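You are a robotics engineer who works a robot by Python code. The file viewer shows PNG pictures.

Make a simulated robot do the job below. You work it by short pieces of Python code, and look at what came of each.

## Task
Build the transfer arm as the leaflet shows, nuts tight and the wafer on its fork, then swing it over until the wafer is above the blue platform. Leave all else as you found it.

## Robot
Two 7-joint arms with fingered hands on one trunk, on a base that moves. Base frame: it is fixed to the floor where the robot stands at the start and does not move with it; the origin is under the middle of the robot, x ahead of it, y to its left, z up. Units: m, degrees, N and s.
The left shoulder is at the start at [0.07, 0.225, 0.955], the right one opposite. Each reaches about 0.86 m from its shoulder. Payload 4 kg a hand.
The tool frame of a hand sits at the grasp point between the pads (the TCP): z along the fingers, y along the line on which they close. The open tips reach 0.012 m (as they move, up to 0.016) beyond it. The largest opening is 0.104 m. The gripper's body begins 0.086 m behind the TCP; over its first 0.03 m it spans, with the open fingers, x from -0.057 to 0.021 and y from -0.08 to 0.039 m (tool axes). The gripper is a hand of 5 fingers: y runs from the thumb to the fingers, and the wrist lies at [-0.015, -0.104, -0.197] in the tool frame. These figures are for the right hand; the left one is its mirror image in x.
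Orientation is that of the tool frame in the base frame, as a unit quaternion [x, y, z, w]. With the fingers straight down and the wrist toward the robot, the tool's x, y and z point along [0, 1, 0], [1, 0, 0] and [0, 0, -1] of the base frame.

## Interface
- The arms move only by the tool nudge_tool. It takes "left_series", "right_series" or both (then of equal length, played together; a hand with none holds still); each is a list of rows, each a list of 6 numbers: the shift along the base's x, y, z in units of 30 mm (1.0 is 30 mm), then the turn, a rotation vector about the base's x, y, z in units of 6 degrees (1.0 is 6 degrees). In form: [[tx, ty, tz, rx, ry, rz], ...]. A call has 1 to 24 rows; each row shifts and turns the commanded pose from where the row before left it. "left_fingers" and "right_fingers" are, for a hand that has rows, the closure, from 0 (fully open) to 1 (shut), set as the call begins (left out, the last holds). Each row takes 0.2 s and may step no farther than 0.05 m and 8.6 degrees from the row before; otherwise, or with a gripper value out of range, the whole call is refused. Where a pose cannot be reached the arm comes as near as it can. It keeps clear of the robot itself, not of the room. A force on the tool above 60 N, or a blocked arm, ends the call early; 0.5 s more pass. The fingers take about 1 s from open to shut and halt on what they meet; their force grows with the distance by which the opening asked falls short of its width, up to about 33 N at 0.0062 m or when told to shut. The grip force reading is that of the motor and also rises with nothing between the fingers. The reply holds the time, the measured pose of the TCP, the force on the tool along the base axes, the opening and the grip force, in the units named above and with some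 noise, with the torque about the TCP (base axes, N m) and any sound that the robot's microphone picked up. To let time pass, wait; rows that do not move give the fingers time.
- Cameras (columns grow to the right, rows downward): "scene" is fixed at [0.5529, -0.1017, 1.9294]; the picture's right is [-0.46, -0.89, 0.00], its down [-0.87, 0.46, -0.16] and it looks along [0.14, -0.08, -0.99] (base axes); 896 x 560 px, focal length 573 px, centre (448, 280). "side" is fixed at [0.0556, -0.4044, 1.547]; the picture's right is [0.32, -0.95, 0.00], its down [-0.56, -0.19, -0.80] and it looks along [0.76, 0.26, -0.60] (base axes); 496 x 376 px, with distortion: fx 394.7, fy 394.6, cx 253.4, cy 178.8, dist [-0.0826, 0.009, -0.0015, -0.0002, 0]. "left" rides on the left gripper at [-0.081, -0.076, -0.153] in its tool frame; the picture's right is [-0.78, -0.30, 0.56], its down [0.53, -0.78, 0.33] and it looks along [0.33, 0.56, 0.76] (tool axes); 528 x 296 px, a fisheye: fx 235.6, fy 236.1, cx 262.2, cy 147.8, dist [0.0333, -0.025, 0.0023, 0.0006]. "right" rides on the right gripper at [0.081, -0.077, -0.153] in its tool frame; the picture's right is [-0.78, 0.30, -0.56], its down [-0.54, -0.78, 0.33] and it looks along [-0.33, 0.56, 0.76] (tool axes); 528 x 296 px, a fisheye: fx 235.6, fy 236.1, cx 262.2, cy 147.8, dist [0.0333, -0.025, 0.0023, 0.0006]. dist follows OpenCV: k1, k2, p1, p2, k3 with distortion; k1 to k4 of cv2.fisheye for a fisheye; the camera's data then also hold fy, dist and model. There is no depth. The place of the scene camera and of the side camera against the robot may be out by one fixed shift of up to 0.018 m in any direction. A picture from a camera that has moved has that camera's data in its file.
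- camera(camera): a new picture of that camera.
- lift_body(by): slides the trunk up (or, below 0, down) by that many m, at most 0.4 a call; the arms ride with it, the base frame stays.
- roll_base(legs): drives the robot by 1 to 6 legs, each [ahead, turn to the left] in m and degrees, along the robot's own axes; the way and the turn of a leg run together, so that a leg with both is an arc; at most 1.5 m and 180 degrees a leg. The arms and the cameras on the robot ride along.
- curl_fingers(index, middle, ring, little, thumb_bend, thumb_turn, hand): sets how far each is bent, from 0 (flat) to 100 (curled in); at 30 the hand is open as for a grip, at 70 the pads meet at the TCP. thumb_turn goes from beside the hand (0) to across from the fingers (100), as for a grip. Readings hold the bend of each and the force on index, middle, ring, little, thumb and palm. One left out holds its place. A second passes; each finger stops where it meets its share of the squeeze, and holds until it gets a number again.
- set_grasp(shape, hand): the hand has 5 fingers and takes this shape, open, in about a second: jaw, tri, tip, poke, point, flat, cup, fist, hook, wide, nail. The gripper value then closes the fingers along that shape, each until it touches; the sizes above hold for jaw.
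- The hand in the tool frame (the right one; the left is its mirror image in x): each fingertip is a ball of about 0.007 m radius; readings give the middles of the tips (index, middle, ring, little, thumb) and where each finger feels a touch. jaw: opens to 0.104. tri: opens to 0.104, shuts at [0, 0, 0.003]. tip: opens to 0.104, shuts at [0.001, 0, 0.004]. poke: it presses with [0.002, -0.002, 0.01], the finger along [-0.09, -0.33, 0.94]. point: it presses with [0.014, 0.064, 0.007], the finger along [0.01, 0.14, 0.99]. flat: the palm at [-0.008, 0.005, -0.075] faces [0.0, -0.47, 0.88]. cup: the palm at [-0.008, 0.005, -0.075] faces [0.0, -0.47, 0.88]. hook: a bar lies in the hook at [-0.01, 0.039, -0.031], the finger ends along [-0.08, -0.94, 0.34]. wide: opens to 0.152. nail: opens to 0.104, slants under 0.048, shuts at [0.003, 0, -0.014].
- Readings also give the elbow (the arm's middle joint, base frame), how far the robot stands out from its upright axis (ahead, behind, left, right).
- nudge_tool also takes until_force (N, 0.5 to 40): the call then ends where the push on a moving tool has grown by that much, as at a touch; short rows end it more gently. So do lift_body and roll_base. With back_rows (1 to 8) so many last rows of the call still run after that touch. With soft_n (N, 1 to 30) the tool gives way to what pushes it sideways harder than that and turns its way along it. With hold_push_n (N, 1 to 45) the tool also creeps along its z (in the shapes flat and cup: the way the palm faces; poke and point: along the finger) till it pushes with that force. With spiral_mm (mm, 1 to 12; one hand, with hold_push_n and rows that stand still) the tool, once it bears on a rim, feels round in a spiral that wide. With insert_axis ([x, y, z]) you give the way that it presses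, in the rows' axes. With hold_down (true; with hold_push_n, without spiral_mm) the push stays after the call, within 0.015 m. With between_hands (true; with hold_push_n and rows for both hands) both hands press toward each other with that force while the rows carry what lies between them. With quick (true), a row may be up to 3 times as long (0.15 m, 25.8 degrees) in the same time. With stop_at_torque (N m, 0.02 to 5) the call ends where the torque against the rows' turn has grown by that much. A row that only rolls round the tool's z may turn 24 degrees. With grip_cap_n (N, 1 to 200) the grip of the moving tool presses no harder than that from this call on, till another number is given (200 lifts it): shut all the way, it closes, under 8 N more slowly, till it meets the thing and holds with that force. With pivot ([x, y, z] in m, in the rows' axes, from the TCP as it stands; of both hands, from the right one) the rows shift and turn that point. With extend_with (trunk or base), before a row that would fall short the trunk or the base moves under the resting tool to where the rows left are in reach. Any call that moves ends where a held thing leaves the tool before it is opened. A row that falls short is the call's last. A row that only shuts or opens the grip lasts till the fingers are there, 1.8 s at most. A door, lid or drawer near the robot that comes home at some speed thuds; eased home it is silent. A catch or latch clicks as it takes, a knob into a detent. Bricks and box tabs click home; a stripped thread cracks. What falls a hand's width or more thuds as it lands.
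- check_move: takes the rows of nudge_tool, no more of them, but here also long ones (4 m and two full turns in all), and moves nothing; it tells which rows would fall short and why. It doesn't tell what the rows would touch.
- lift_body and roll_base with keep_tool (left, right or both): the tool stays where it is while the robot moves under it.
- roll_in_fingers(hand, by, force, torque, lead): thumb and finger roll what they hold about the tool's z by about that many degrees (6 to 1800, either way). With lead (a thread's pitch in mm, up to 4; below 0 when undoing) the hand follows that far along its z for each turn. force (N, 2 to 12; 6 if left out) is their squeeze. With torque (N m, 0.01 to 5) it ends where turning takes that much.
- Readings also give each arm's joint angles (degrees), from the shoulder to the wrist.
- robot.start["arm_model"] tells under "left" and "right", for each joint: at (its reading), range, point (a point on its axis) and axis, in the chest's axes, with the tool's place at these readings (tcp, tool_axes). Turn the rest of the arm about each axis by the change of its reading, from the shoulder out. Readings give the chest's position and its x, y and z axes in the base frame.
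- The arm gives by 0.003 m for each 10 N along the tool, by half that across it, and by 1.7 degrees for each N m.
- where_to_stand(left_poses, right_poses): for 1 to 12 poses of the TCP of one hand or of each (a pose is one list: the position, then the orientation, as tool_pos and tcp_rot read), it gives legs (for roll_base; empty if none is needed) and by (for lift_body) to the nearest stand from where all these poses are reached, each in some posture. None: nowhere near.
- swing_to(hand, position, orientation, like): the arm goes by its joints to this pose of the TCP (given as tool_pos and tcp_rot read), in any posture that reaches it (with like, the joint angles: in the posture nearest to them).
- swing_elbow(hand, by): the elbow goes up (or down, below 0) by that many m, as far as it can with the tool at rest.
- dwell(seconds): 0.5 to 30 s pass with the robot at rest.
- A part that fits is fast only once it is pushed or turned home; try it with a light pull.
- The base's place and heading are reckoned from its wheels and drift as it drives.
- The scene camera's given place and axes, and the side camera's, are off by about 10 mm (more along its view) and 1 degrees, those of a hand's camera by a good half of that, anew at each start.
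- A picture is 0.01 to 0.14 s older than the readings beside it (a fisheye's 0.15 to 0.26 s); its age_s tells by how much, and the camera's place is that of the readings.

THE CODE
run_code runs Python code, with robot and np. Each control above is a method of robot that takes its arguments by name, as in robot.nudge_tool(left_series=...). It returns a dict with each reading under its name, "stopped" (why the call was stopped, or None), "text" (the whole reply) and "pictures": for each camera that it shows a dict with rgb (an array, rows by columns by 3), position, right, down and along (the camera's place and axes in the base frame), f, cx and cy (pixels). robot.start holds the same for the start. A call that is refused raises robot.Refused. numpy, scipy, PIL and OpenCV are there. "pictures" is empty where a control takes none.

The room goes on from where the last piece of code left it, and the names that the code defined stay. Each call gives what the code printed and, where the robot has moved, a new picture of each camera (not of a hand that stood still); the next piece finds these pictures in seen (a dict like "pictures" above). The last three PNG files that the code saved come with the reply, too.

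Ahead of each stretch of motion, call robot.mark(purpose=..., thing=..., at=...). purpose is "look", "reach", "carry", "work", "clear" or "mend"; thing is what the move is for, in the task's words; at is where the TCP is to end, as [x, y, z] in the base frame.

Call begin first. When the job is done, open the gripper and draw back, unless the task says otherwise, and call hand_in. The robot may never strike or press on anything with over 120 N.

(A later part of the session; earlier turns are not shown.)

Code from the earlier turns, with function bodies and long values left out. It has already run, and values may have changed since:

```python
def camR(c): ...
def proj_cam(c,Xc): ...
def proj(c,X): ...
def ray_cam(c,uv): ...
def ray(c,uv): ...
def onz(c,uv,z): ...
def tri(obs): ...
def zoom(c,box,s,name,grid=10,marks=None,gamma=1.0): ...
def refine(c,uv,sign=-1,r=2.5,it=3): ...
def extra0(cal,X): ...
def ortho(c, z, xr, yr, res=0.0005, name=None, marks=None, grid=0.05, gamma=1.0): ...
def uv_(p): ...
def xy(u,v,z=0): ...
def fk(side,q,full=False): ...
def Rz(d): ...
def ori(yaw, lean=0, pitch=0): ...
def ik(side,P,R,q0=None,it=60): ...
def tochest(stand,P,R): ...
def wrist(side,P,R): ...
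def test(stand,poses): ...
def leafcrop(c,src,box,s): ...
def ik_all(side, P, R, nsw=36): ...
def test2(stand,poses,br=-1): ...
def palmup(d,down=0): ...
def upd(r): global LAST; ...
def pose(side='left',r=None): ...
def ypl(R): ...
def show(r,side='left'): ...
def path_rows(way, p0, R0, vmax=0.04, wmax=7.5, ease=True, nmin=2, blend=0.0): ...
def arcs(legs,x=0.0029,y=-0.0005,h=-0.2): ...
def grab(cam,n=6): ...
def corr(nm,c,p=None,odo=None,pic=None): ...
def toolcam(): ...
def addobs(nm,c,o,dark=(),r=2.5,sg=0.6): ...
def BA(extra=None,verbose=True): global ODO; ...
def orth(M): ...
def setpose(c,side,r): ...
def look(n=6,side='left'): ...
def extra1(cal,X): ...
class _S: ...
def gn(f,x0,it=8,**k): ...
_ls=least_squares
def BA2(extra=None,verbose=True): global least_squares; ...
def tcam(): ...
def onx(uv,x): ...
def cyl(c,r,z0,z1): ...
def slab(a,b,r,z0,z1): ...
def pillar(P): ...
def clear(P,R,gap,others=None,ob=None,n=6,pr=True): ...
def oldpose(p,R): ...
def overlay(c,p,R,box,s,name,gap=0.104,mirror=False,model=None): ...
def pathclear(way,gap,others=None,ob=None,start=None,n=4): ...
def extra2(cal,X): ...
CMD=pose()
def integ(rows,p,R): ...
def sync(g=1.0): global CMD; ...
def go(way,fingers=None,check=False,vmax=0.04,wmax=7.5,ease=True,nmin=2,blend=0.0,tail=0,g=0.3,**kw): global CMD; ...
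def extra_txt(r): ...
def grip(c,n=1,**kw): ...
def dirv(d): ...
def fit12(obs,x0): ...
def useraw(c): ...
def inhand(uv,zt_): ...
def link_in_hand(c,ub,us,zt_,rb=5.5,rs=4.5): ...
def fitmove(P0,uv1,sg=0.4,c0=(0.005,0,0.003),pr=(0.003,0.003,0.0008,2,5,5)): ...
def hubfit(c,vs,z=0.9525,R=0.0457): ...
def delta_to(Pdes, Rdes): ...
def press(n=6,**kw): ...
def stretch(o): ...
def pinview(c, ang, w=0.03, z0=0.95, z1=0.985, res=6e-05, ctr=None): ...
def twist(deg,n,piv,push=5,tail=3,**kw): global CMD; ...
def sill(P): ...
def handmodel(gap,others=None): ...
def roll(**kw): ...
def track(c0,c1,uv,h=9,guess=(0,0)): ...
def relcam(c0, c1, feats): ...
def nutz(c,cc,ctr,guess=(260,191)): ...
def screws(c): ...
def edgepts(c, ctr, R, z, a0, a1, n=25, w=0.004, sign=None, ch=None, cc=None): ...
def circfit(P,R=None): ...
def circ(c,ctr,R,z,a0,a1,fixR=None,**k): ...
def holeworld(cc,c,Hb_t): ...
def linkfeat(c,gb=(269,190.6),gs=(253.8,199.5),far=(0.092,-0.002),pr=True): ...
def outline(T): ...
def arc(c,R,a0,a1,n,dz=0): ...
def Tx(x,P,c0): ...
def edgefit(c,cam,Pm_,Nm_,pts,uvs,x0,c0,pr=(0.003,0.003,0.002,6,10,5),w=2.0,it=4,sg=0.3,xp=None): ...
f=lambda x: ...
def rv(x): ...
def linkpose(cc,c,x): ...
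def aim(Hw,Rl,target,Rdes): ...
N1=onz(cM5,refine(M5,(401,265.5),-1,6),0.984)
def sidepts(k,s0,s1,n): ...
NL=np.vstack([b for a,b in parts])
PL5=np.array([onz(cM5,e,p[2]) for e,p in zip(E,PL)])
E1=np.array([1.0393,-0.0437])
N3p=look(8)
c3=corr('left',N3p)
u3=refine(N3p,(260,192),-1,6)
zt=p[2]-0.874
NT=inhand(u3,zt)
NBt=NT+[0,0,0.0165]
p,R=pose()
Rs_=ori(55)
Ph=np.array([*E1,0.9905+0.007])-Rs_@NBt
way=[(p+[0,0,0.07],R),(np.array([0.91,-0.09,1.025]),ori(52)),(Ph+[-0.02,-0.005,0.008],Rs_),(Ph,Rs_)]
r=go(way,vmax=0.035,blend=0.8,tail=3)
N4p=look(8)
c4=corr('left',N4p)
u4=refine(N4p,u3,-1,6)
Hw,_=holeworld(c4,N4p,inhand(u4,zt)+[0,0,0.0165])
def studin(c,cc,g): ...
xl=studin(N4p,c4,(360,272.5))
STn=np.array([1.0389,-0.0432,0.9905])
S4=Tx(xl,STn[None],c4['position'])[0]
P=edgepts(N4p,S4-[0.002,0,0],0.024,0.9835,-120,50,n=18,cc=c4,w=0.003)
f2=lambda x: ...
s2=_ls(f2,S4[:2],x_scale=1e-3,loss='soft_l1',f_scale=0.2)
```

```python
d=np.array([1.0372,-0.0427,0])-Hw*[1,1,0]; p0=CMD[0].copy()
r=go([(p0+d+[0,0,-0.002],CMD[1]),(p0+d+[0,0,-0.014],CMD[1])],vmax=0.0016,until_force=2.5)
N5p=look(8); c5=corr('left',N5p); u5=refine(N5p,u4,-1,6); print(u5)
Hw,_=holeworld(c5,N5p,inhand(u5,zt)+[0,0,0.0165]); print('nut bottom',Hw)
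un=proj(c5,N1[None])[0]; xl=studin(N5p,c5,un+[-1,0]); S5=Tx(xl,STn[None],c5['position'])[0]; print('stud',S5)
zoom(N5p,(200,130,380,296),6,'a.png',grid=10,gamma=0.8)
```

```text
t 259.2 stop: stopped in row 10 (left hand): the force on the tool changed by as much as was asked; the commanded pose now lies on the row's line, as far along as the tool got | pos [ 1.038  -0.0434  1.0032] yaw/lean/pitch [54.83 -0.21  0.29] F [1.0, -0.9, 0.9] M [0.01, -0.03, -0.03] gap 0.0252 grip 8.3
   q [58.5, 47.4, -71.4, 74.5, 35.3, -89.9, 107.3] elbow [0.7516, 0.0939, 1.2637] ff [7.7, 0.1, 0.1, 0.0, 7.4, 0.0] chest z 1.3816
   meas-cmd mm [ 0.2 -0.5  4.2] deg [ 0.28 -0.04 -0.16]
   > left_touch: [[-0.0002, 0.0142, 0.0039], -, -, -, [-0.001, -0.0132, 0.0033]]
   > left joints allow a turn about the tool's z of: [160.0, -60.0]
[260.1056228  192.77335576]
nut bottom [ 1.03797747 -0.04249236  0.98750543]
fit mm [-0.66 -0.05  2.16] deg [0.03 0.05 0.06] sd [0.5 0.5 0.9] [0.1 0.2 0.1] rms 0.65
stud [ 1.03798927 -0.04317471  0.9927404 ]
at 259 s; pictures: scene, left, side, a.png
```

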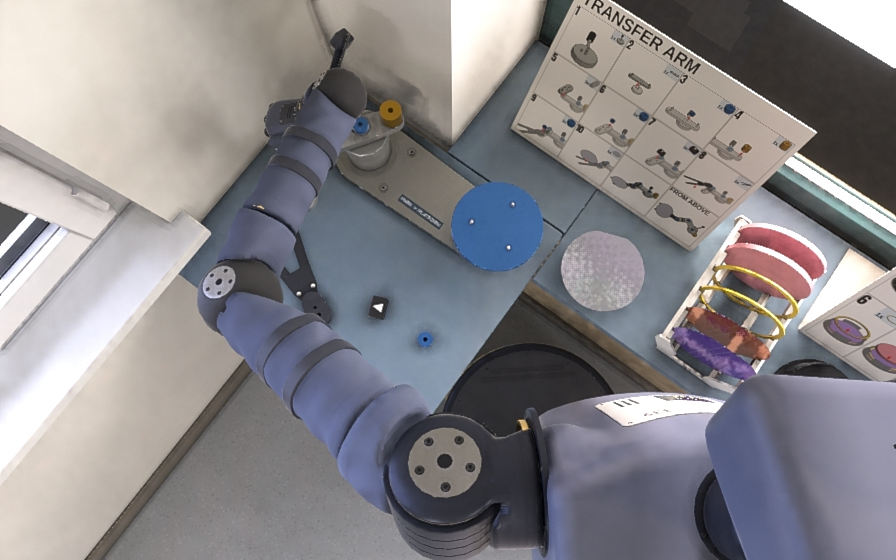

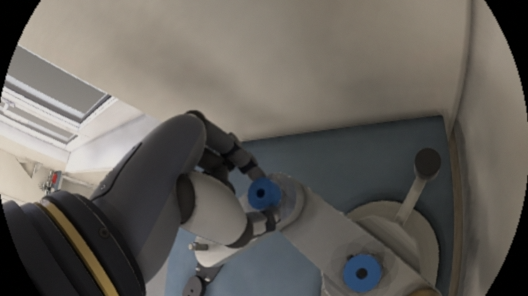

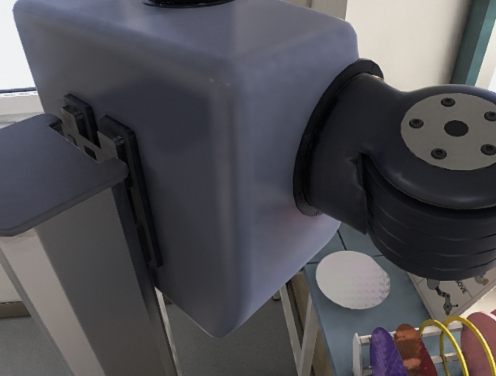

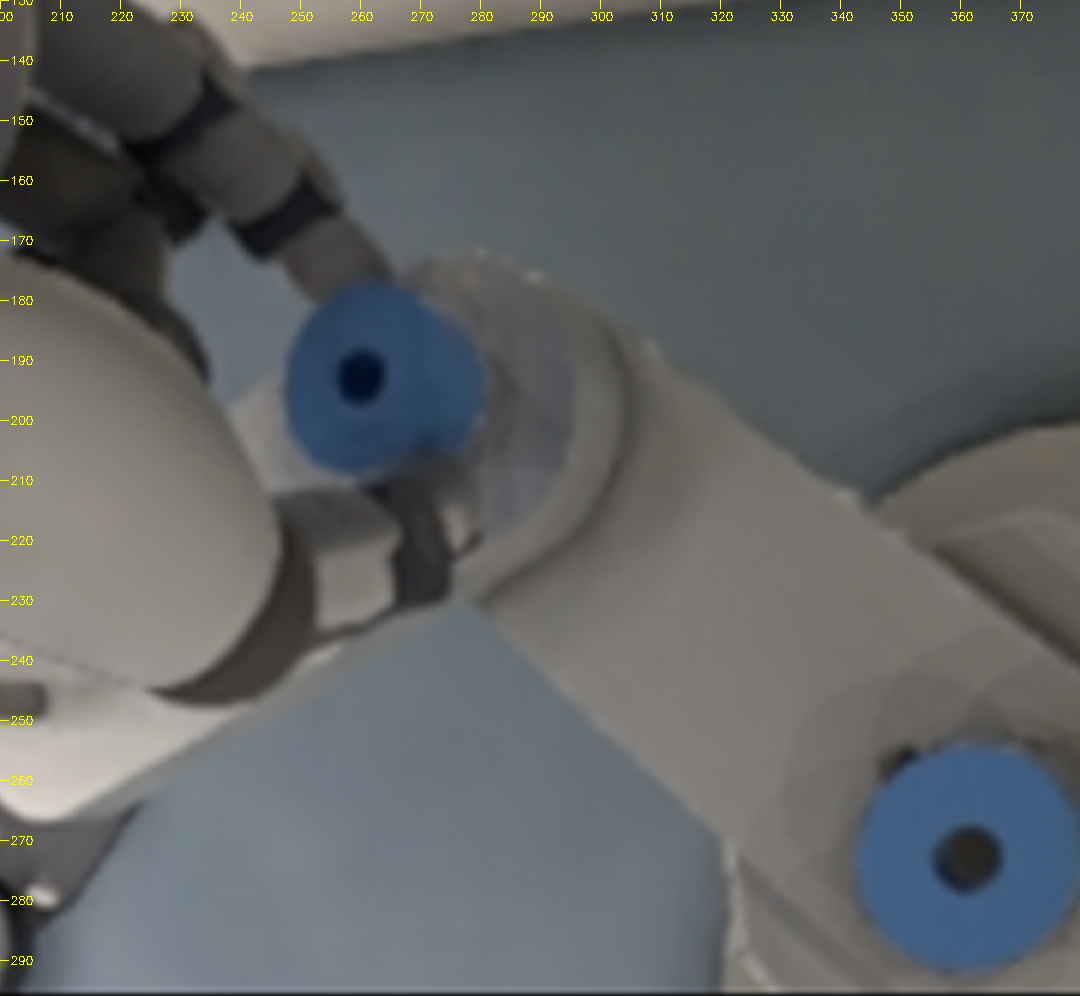

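```python
robot.mark(purpose='work',thing='blue nut',at=[float(x) for x in CMD[0]-[0,0,0.006]])
r=roll(by=960,lead=2.0,force=9,torque=0.35)
N6p=look(8); c6=corr('left',N6p); nutz(N6p,c6,E1,(260,192))
zoom(N6p,(180,130,380,296),5.5,'a.png',grid=10,gamma=0.8)
```

```text
t 308.8 stop: None | pos [ 1.0386 -0.0442  0.9974] yaw/lean/pitch [54.98 -0.21  0.29] F [-0.5, -0.2, 0.4] M [0.0, -0.05, -0.02] gap 0.0343 grip 0.1
   q [58.1, 47.2, -71.5, 73.9, 35.1, -89.3, 107.4] elbow [0.7544, 0.0937, 1.258] ff [0.0, 0.1, 0.1, 0.0, 0.0, 0.0] chest z 1.3817
   tips [-0.0007, 0.0231, 0.0038] [-0.0006, -0.0238, 0.0027]
   > fingers rolled: 959.0
   > strokes: 25
nut px [260.81 192.66] top [ 1.0389 -0.0438  0.9979]
at 309 s; pictures: scene, left, side, a.png
```

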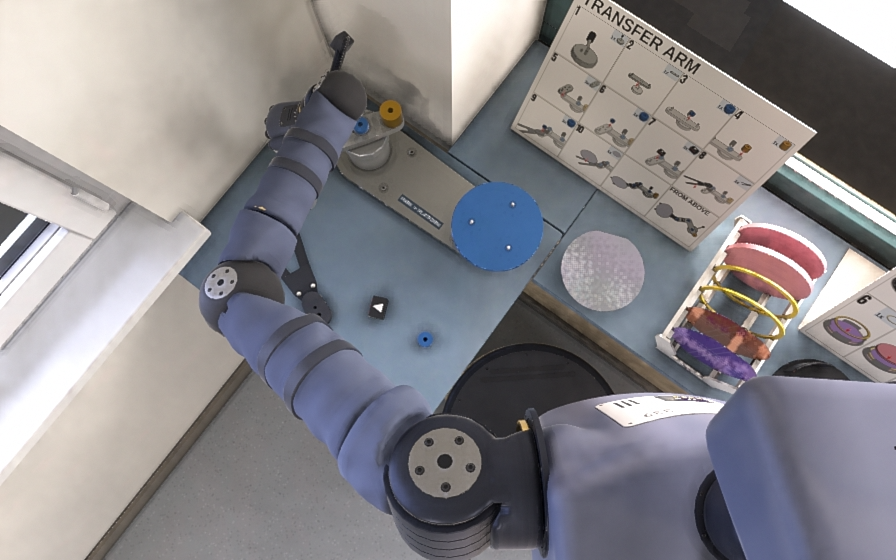

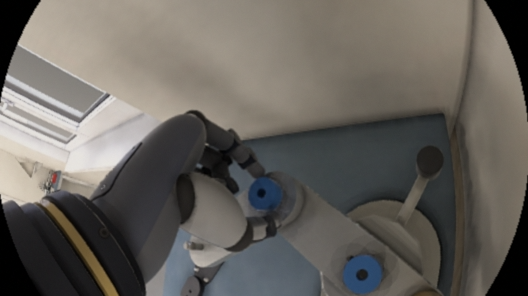

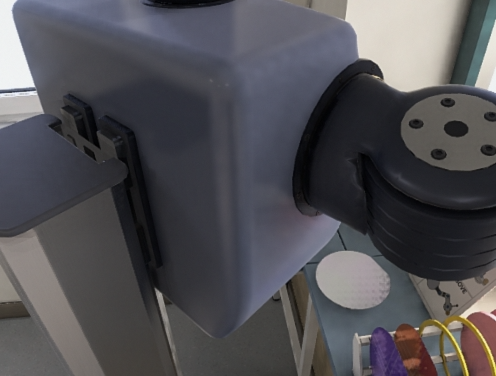

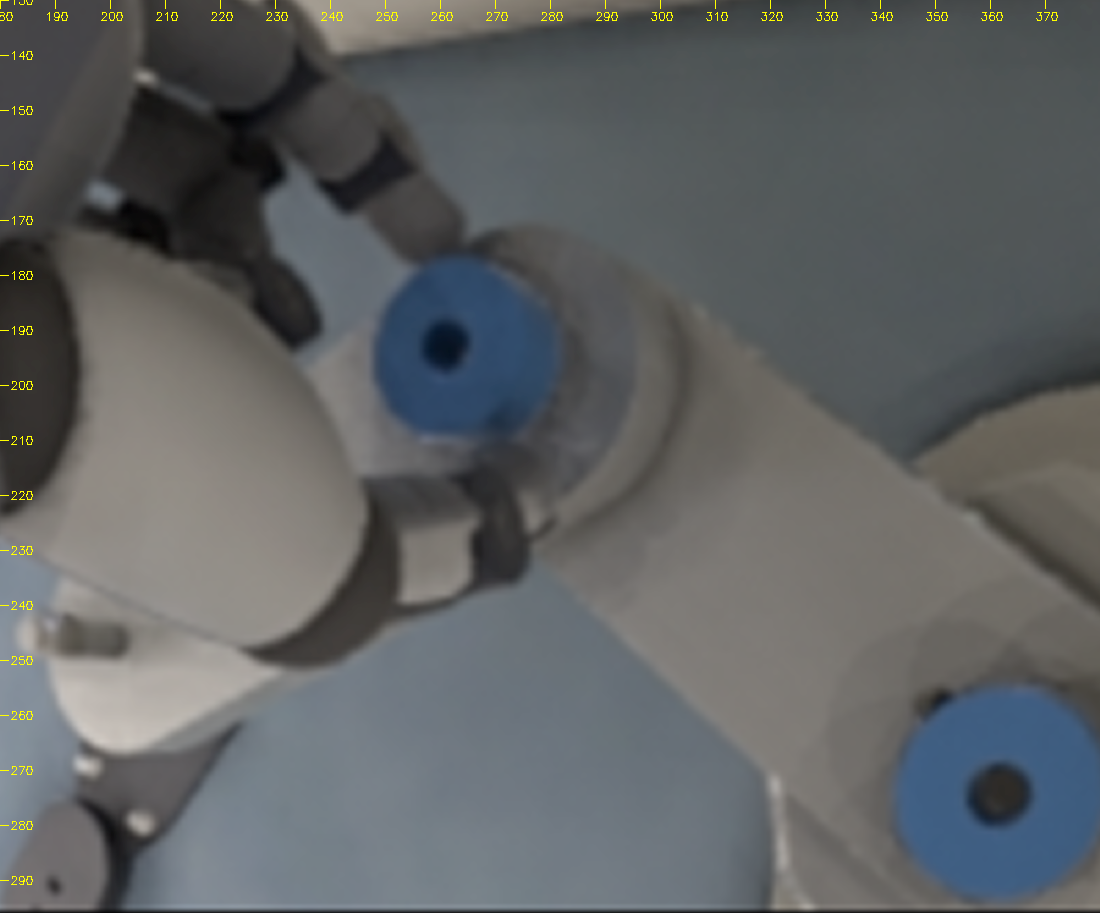

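```python
r=roll(by=500,lead=2.0,force=12,torque=0.35)
print(r['text'][-500:])
N7p=look(8); c7=corr('left',N7p); nutz(N7p,c7,E1,(260,192))
zoom(N7p,(160,130,380,296),5,'a.png',grid=10,gamma=0.8)
```

```text
t 372.5 stop: None | pos [ 1.0338 -0.0442  0.9984] yaw/lean/pitch [11.28 -0.1   0.66] F [0.9, 0.5, -0.3] M [0.0, 0.0, 0.02] gap 0.0296 grip 0.0
   q [35.0, 54.5, -43.2, 87.0, 28.3, -67.0, 63.8] elbow [0.6951, 0.1542, 1.225] ff [1.3, 0.0, 0.0, 0.1, 0.1, 0.0] chest z 1.3816
   tips [0.0004, 0.0239, 0.0038] [-0.0014, -0.0231, 0.0022]
   > left_mean force: [0.57, 0.81, 0.38]
   > left_touch: [[-0.0006, 0.0195, 0.0045], -, -, -, -]
   > fingers rolled: 500.0
   > strokes: 11
 0.0038], [-0.0284, 0.0596, -0.0001], [-0.0428, 0.0561, -0.0191], [0.0001, -0.0591, 0.0022]]
right_joint angles: [109.9, 48.5, -53.8, 107.0, -94.6, 115.3, -126.1]
right_elbow: [0.3895, -0.7497, 1.4708]
trunk travel left (down, up): [-0.876, 0.064]
robot x, y, heading: [0.3173, -0.2108, -23.7]
stands out: [0.634, 0.27, 0.562, 0.541]
chest position: [0.3173, -0.2123, 1.3816]
chest axes: [[0.9158, -0.4016, -0.0002], [0.4016, 0.9158, -0.0002], [0.0003, 0.0001, 1.0]]
fingers rolled: 500.0
strokes: 11
nut px [259.8  188.08] top [ 1.0388 -0.0434  0.9983]
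at 372 s; pictures: scene, left, side, a.png
```

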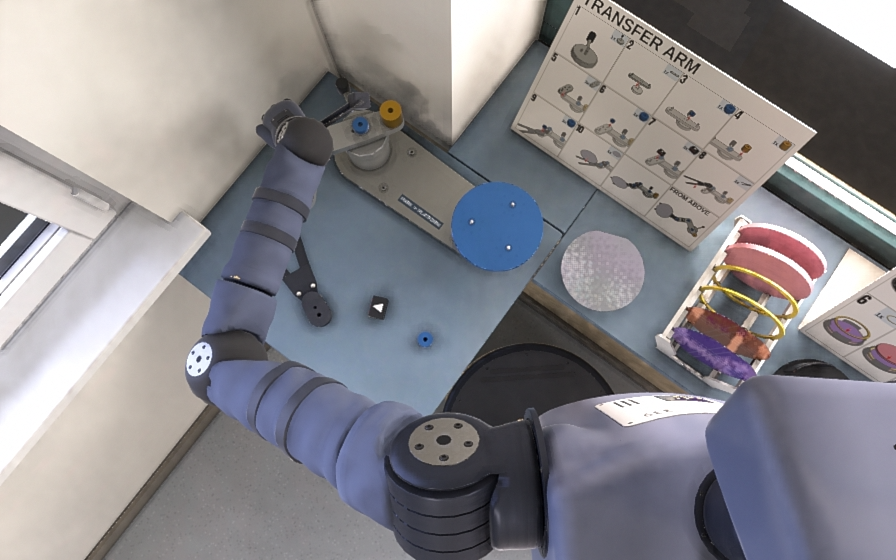

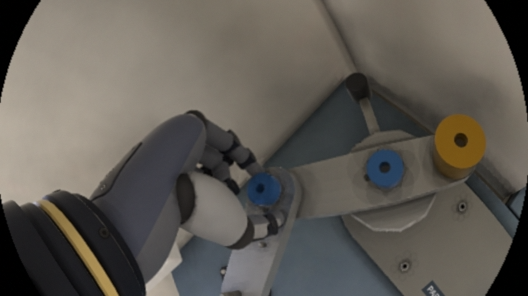

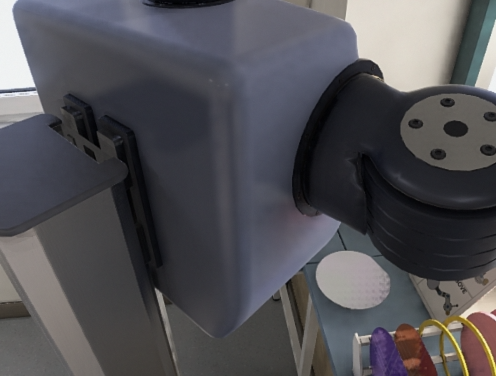

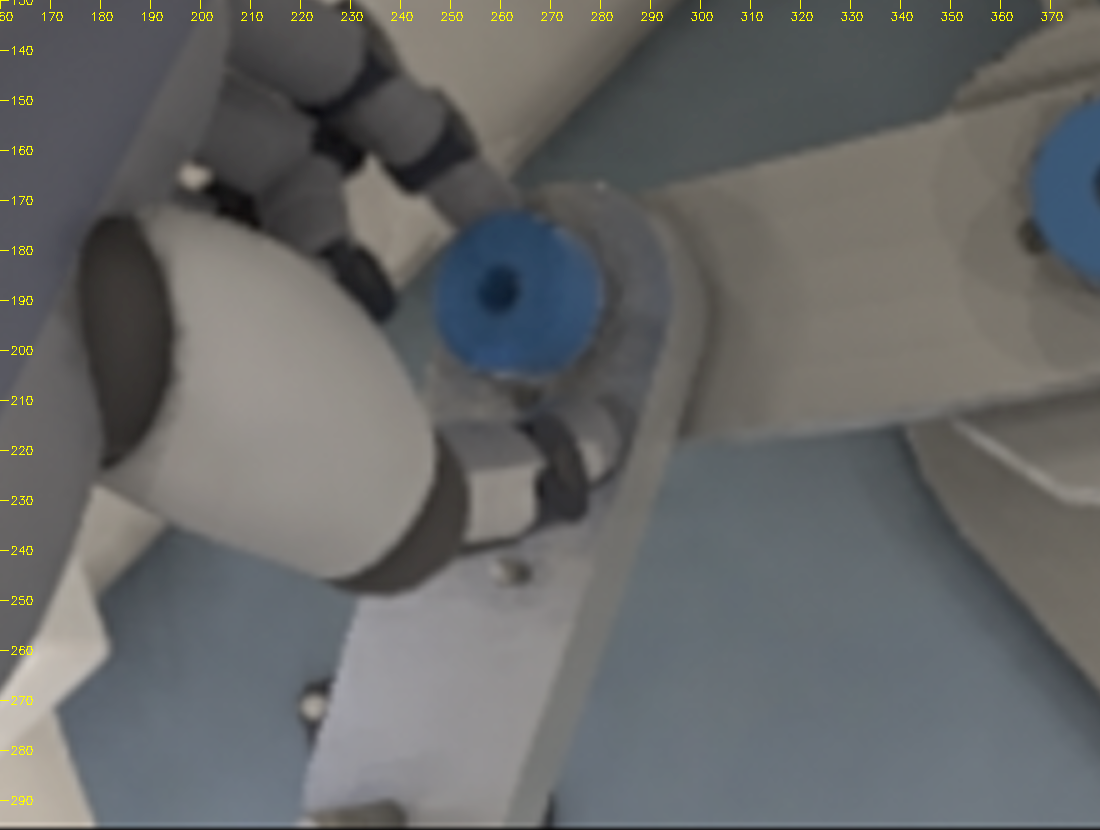

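```python
print(r['text'])
print([k for k in r.keys()])
```

```text
time_s: 372.5
left_tool_pos: [1.0338, -0.0442, 0.9984]
left_tcp_rot: [0.634, 0.773, 0.005, 0.003]
left_contact_force: [0.9, 0.5, -0.3]
left_mean force: [0.57, 0.81, 0.38]
left_moment: [0.0, 0.0, 0.02]
left_finger_gap: 0.0296
left_grasp_force: 0.0
left_shape: tip
left_bend: [56.0, 95.0, 97.0, 98.0, 59.0, 100.0]
left_finger forces: [1.3, 0.0, 0.0, 0.1, 0.1, 0.0]
left_fingertips: [[0.0004, 0.0239, 0.0038], [0.0089, -0.0046, -0.05], [0.0255, -0.0068, -0.0585], [0.036, -0.0085, -0.0638], [-0.0014, -0.0231, 0.0022]]
left_touch: [[-0.0006, 0.0195, 0.0045], -, -, -, -]
left_joint angles: [35.0, 54.5, -43.2, 87.0, 28.3, -67.0, 63.8]
left_elbow: [0.6951, 0.1542, 1.225]
right_tool_pos: [0.6397, -0.6058, 1.4876]
right_tcp_rot: [0.837, 0.547, 0.0, -0.001]
right_contact_force: [0.4, -0.7, 0.3]
right_mean force: [-0.13, -0.1, -0.07]
right_moment: [0.0, 0.0, -0.01]
right_finger_gap: 0.1035
right_grasp_force: 0.0
right_shape: jaw
right_bend: [30.0, 30.0, 30.0, 30.0, 30.0, 97.0]
right_finger forces: [0.0, 0.1, 0.1, 0.0, 0.0, 0.0]
right_fingertips: [[0.0059, 0.0576, 0.0019], [-0.0104, 0.0587, 0.0038], [-0.0284, 0.0596, -0.0001], [-0.0428, 0.0561, -0.0191], [0.0001, -0.0591, 0.0022]]
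right_joint angles: [109.9, 48.5, -53.8, 107.0, -94.6, 115.3, -126.1]
right_elbow: [0.3895, -0.7497, 1.4708]
trunk travel left (down, up): [-0.876, 0.064]
robot x, y, heading: [0.3173, -0.2108, -23.7]
stands out: [0.634, 0.27, 0.562, 0.541]
chest position: [0.3173, -0.2123, 1.3816]
chest axes: [[0.9158, -0.4016, -0.0002], [0.4016, 0.9158, -0.0002], [0.0003, 0.0001, 1.0]]
fingers rolled: 500.0
strokes: 11
['stopped', 'text', 'time_s', 'left_tool_pos', 'left_tcp_rot', 'left_contact_force', 'left_mean force', 'left_moment', 'left_finger_gap', 'left_grasp_force', 'left_shape', 'left_bend', 'left_finger forces', 'left_fingertips', 'left_touch', 'left_joint angles', 'left_elbow', 'right_tool_pos', 'right_tcp_rot', 'right_contact_force', 'right_mean force', 'right_moment', 'right_finger_gap', 'right_grasp_force', 'right_shape', 'right_bend', 'right_finger forces', 'right_fingertips', 'right_joint angles', 'right_elbow', 'trunk travel left (down, up)', 'robot x, y, heading', 'stands out', 'chest position', 'chest axes', 'fingers rolled', 'strokes', 'pictures']
at 372 s; pictures: none, as the robot has not moved
```

```python
p,R=pose(); Nw=np.array([1.0388,-0.0435,0.9965])
t=delta_to(Nw,R)
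robot.mark(purpose='work',thing='blue nut',at=[float(x) for x in Nw])
r=go([t],nmin=2,tail=1)
r=grip(1.0,3,grip_cap_n=20); print(r['left_touch'])
N8p=look(8); c8=corr('left',N8p); nutz(N8p,c8,E1,(260,192))
zoom(N8p,(230,160,300,230),14,'a.png',grid=10,gamma=0.7)
```

```text
t 373.6 stop: None | pos [ 1.0389 -0.0431  0.9964] yaw/lean/pitch [11.28 -0.1   0.66] F [-0.5, -0.8, 0.6] M [-0.01, -0.02, -0.04] gap 0.0312 grip 0.0
   q [35.4, 54.0, -43.2, 85.6, 28.4, -66.3, 63.1] elbow [0.6967, 0.1524, 1.2249] ff [0.0, 0.1, 0.0, 0.0, 0.0, 0.0] chest z 1.3816
   meas-cmd mm [ 0.1  0.4 -0.1] deg [ 0. -0.  0.]
   > left joints allow a turn about the tool's z of: [110.0, -100.0]
t 375.3 stop: None | pos [ 1.0389 -0.0438  0.9961] yaw/lean/pitch [ 1.145e+01 -1.000e-02  7.300e-01] F [-0.9, -3.4, -0.6] M [-0.01, -0.04, -0.02] gap 0.0228 grip 20.0
   q [35.3, 53.8, -43.3, 85.6, 28.3, -66.3, 63.3] elbow [0.6923, 0.1501, 1.2216] ff [18.2, 0.0, 0.0, 0.0, 17.4, 0.1] chest z 1.3816
   tips [[-0.0109, 0.0153, 0.0047], [0.0093, -0.0029, -0.0567], [0.0247, -0.0055, -0.0636], [0.0365, -0.0073, -0.0684], [-0.0001, -0.0171, 0.0025]]
   > left_mean force: [-1.48, -0.46, 0.04]
   > left_touch: [[-0.0084, 0.0118, 0.0041], -, -, -, [-0.0004, -0.012, 0.0027]]
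   > left joints allow a turn about the tool's z of: [110.0, -100.0]
[[-0.0084, 0.0118, 0.0041], None, None, None, [-0.0004, -0.012, 0.0027]]
nut px [257.76 191.17] top [ 1.0397 -0.0439  1.0013]
at 375 s; pictures: scene, left, side, a.png
```

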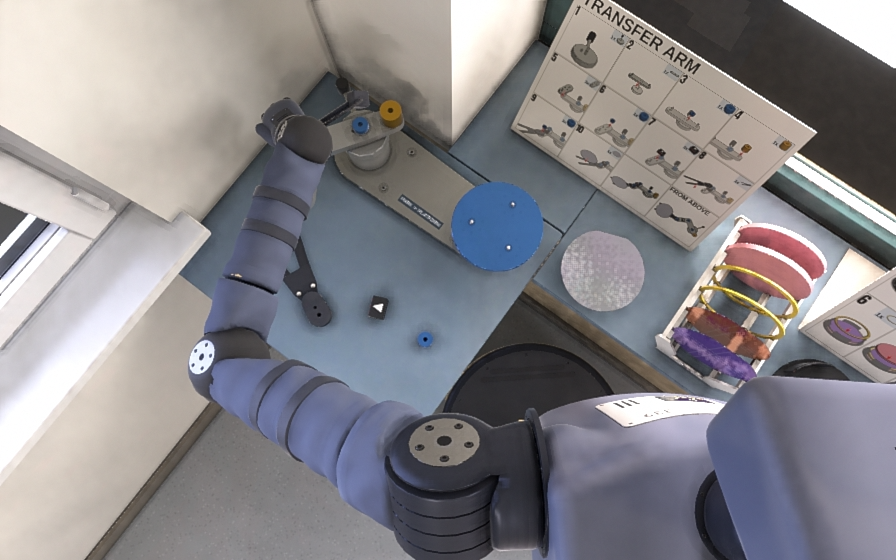

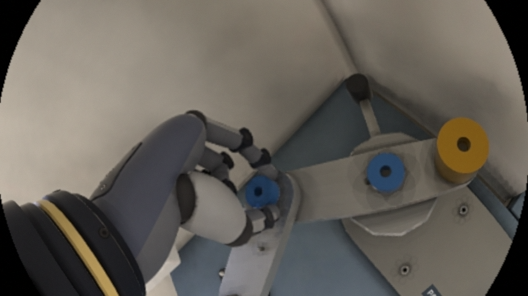

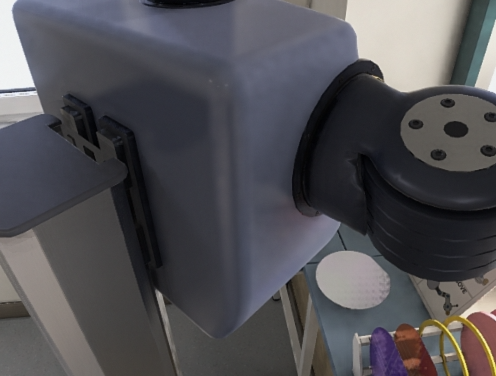

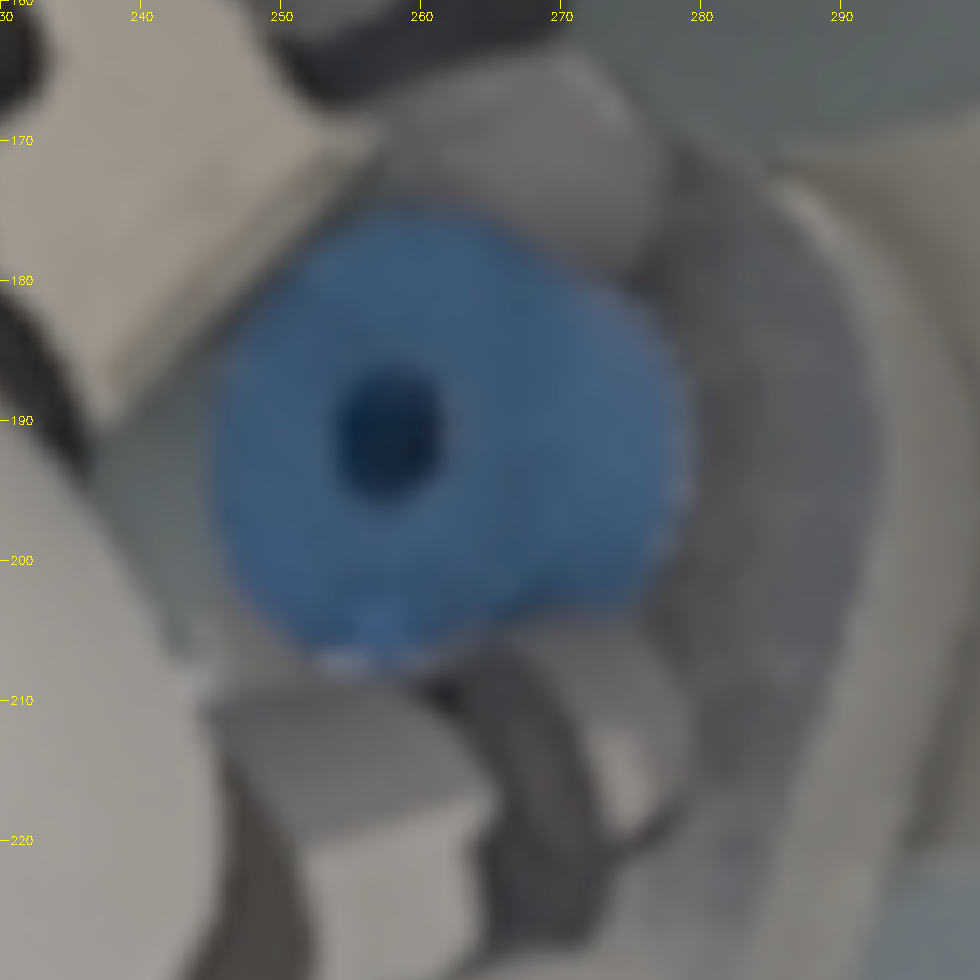

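```python
def wturn(deg,n,piv,tail=0,**kw):
    global CMD
    p,R=CMD; rows=[]; q=p.copy()
    for i in range(n):
        q2=piv+Rz(deg*(i+1)/n)@(p-piv); rows.append([float(x) for x in np.r_[(q2-q)/0.03,0,0,deg/n/6]]); q=q2
    r=upd(robot.nudge_tool(left_series=rows+[[0.]*6]*tail,**kw)); sync(1.0); show(r); extra_txt(r); return r
r=wturn(-26,13,np.array([1.0395,-0.0438,CMD[0][2]]),stop_at_torque=0.33)
print(r['left_fingertips'])
N9p=look(8); c9=corr('left',N9p); nutz(N9p,c9,E1,(260,192))
zoom(N9p,(230,160,300,230),14,'a.png',grid=10,gamma=0.7)
```

```text
t 376.6 stop: stopped in row 5 (left hand): the held thing left the tool; the commanded pose is now the measured one | pos [ 1.0414 -0.0431  0.9987] yaw/lean/pitch [ 5.84 -0.04  0.89] F [-0.2, 0.2, 1.0] M [0.01, -0.03, 0.01] gap 0.0072 grip 19.2
   q [35.3, 55.1, -43.2, 85.5, 31.0, -62.4, 57.6] elbow [0.693, 0.1566, 1.2257] ff [0.0, 0.1, 0.0, 0.0, 0.0, 0.0] chest z 1.3809
   > left joints allow a turn about the tool's z of: [110.0, -110.0]
[[-0.0012, 0.0089, 0.0025], [0.009, -0.0043, -0.0488], [0.0246, -0.0072, -0.0573], [0.0362, -0.0081, -0.0629], [-0.001, -0.0011, 0.0009]]
nut px [259.33 191.47] top [ 1.041  -0.0451  1.0046]
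at 377 s; pictures: scene, left, side, a.png
```

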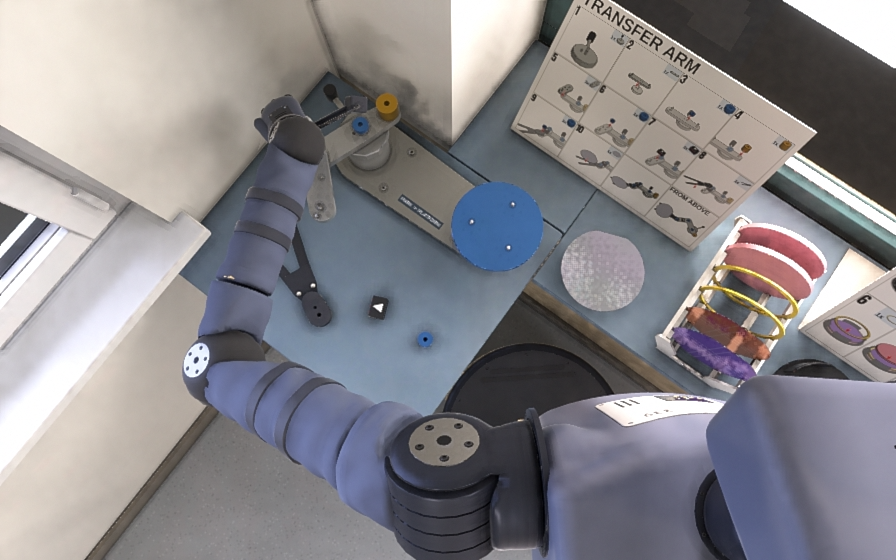

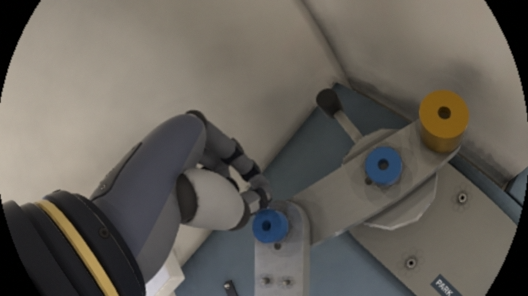

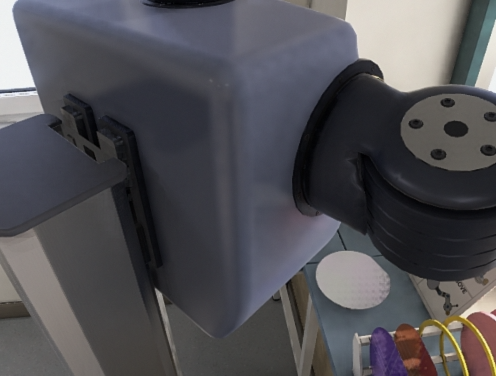

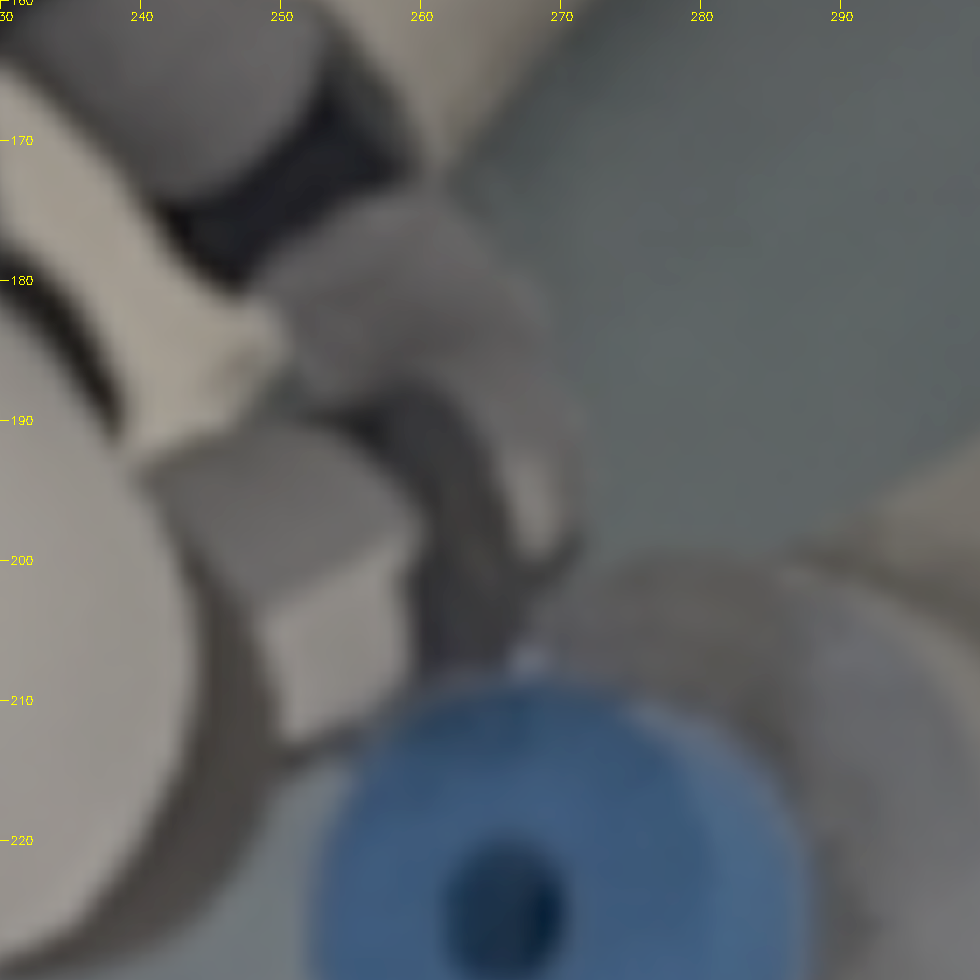

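```python
u=refine(N9p,(266,225),-1,6); Nw=onz(c9,u,0.998); un=refine(N9p,(383,165),-1,6); N1w=onz(c9,un,0.984); print(u,Nw,N1w,np.linalg.norm((Nw-N1w)[:2]),np.degrees(np.arctan2(*(Nw-N1w)[1::-1])))
u=refine(N7p,(259.8,188),-1,6); a=onz(c7,u,0.998); un=refine(N7p,(384,168),-1,6); b=onz(c7,un,0.984); print(a,b,np.linalg.norm((a-b)[:2]),np.degrees(np.arctan2(*(a-b)[1::-1])))
zoom(N9p,(200,150,400,296),5.5,'a.png',grid=10,gamma=0.8)
Sx=grab('scene',6); zoom(Sx,(260,60,440,240),6,'s.png',grid=20)
print(pose())
```

```text
[266.27134875 225.46506672] [ 1.01423894 -0.04048205  0.998     ] [ 1.0257903  -0.14037859  0.984     ] 0.1005621871598412 96.59600100638077
[ 1.03894501 -0.0431944   0.998     ] [ 1.02481644 -0.14264514  0.984     ] 0.10044932327673417 81.91432493973015
(array([ 1.0414, -0.0431,  0.9987]), array([[-1.01723319e-01,  9.94692479e-01,  1.54673470e-02],
       [ 9.94812536e-01,  1.01701308e-01,  2.20504740e-03],
       [ 6.20294640e-04,  1.56114154e-02, -9.99877942e-01]]))
at 377 s; pictures: a.png, s.png
```

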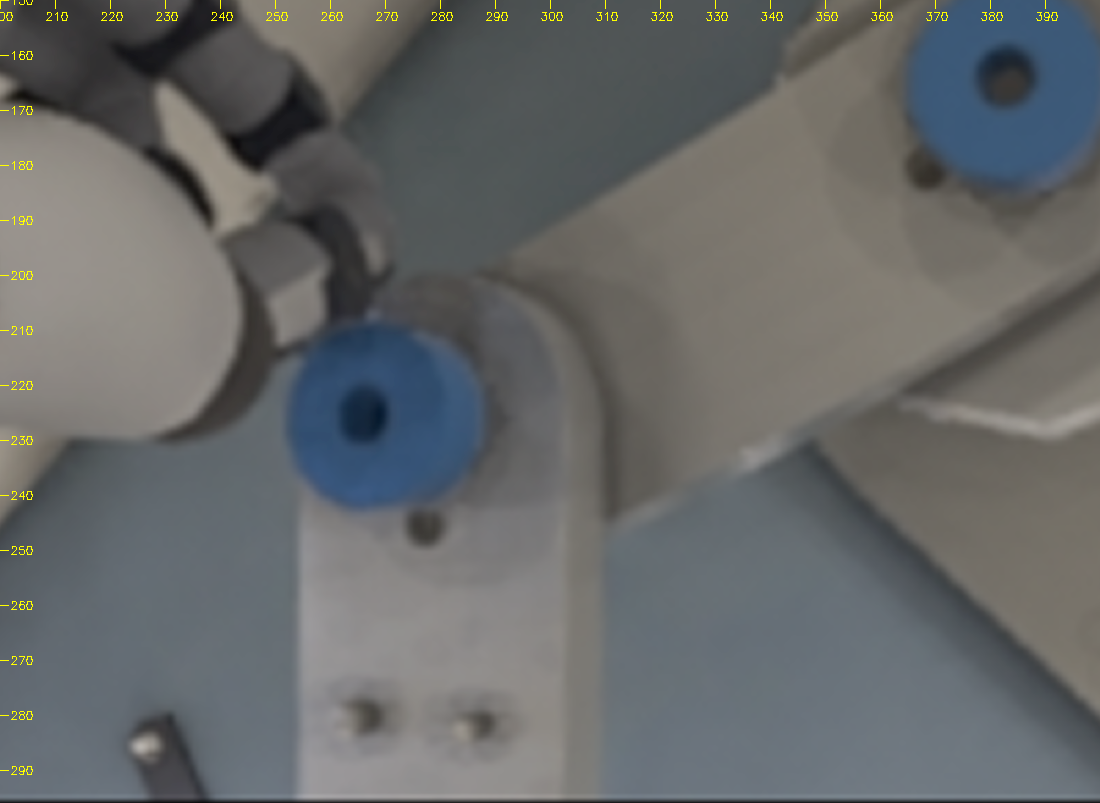

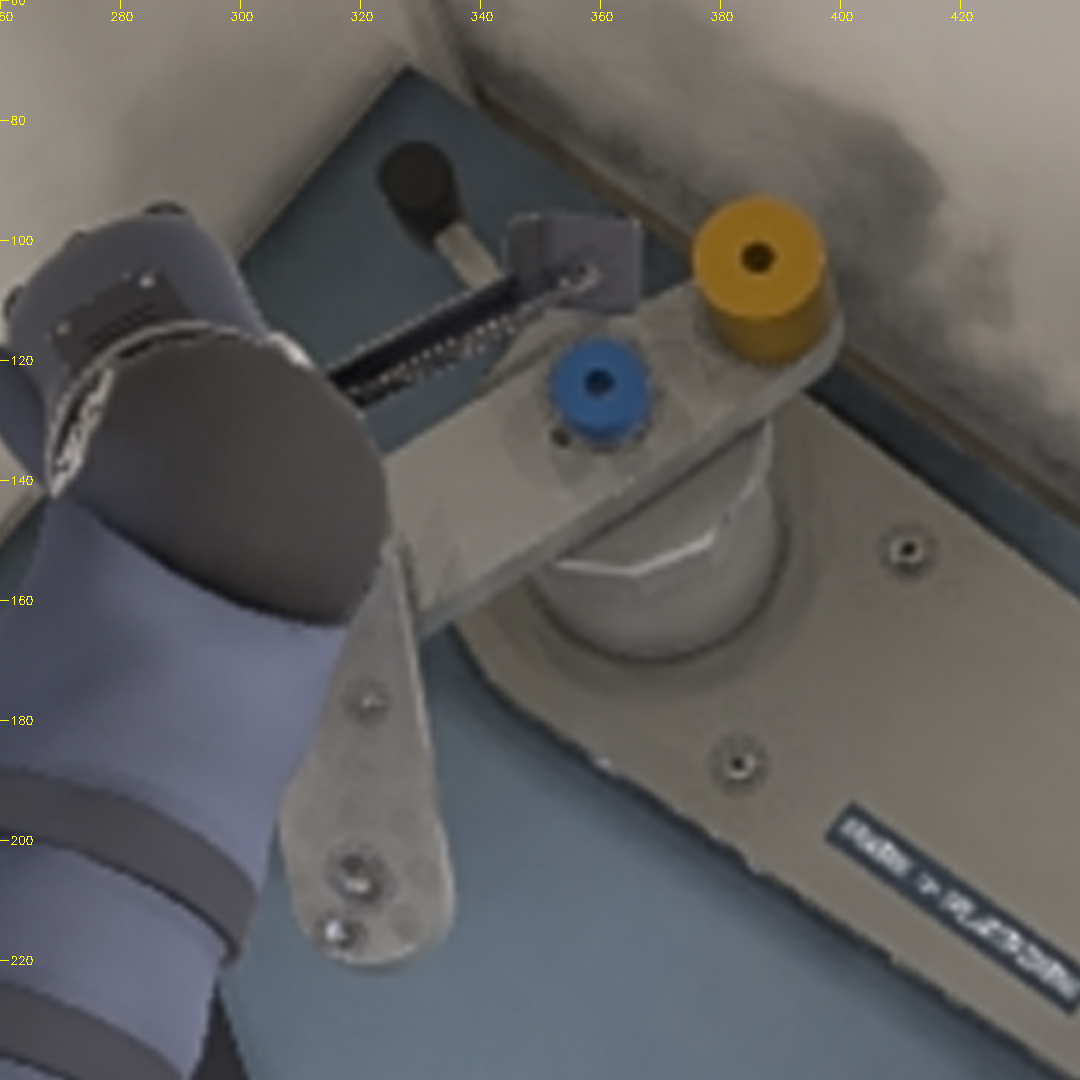

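```python
Rt=ori(18); Pt=np.array([Nw[0],Nw[1],0.9965])-Rt@np.array([0.002,0,0])
robot.mark(purpose='mend',thing='blue nut',at=[float(x) for x in Pt])
p,R=pose()
r=go([(p+[0.002,0,0.022],R),(Pt+[0,0,0.024],Rt)],fingers=0.85,vmax=0.015,wmax=5,blend=0.3)
r=upd(robot.set_grasp(shape='tri',hand='left')); show(r); print(r['left_fingertips'])
Q1=look(8); q1=corr('left',Q1); u=refine(Q1,proj(q1,Nw[None])[0],-1,6); Nw=onz(q1,u,0.998); print(u,Nw)
zoom(Q1,(160,100,400,296),4.5,'a.png',grid=10,gamma=0.8,marks=[u])
```

```text
t 378.7 stop: None | pos [ 1.0142 -0.0435  1.02  ] yaw/lean/pitch [18.07  0.29 -0.21] F [0.0, -1.2, 0.3] M [0.01, 0.0, 0.0] gap 0.0144 grip 0.1
   q [34.4, 55.5, -41.1, 93.0, 27.8, -75.9, 70.6] elbow [0.6916, 0.1588, 1.2226] ff [0.0, 0.0, 0.1, 0.0, 0.0, 0.1] chest z 1.3804
   meas-cmd mm [-0.7 -1.1 -0.5] deg [-0.35  0.11  0.07]
   > left joints allow a turn about the tool's z of: [140.0, -120.0]
t 379.6 stop: None | pos [ 1.014  -0.0436  1.02  ] yaw/lean/pitch [17.98  0.39 -0.14] F [0.0, 0.5, -0.2] M [0.0, 0.0, 0.0] gap 0.0936 grip 0.0
   q [34.4, 55.5, -41.1, 93.0, 27.9, -75.9, 70.5] elbow [0.6916, 0.1588, 1.2226] ff [0.0, 0.0, 0.1, 0.1, 0.0, 0.1] chest z 1.3804
[[-0.0072, 0.0571, 0.0038], [0.0102, 0.053, 0.004], [0.0248, -0.0067, -0.0547], [0.0357, -0.0081, -0.0617], [-0.0005, -0.0575, 0.0019]]
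[275.04166861 205.25558785] [ 1.0071237  -0.04357294  0.998     ]
at 383 s; pictures: scene, left, side, a.png
```

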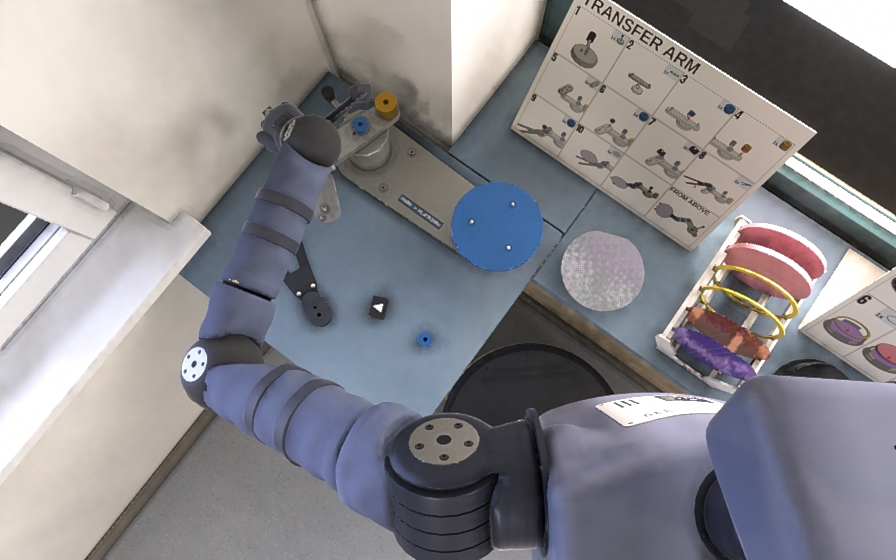

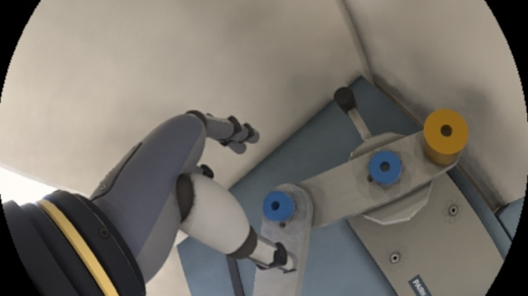

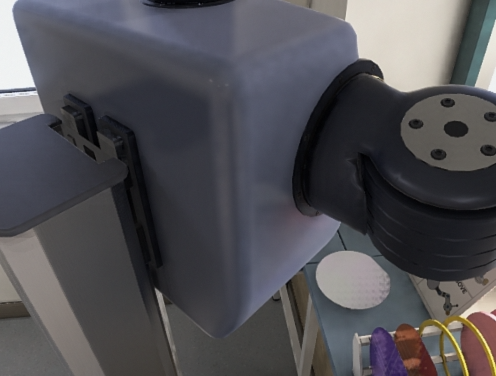

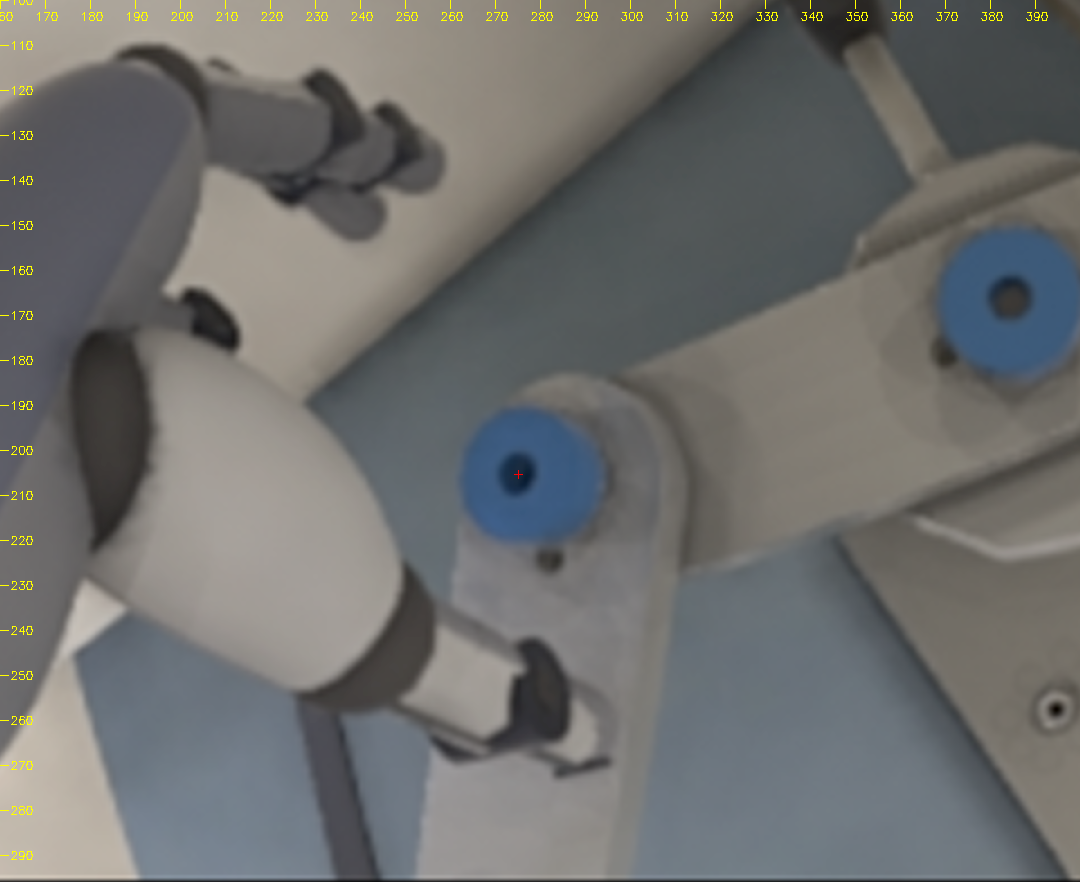

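```python
Q2=look(6); q2=corr('left',Q2); u=refine(Q2,u,-1,6); Nw=onz(q2,u,0.998); un=refine(Q2,(384.5,166),-1,6); N1w=onz(q2,un,0.984)
aNow=np.degrees(np.arctan2(*(Nw-N1w)[1::-1])); print(u,Nw,N1w,np.linalg.norm((Nw-N1w)[:2]),aNow)
print(np.abs(Q2['f32']-Q1['f32']).mean(),np.abs(Q2['f32']-Q1['f32'])[180:280,250:330].max())
```

```text
[275.05751601 205.21201136] [ 1.00716092 -0.04359198  0.998     ] [ 1.02364164 -0.14239818  0.984     ] 0.1001712537645843 99.46966693114908
1.6328664 11.708336
at 387 s; pictures: none, as the robot has not moved
```

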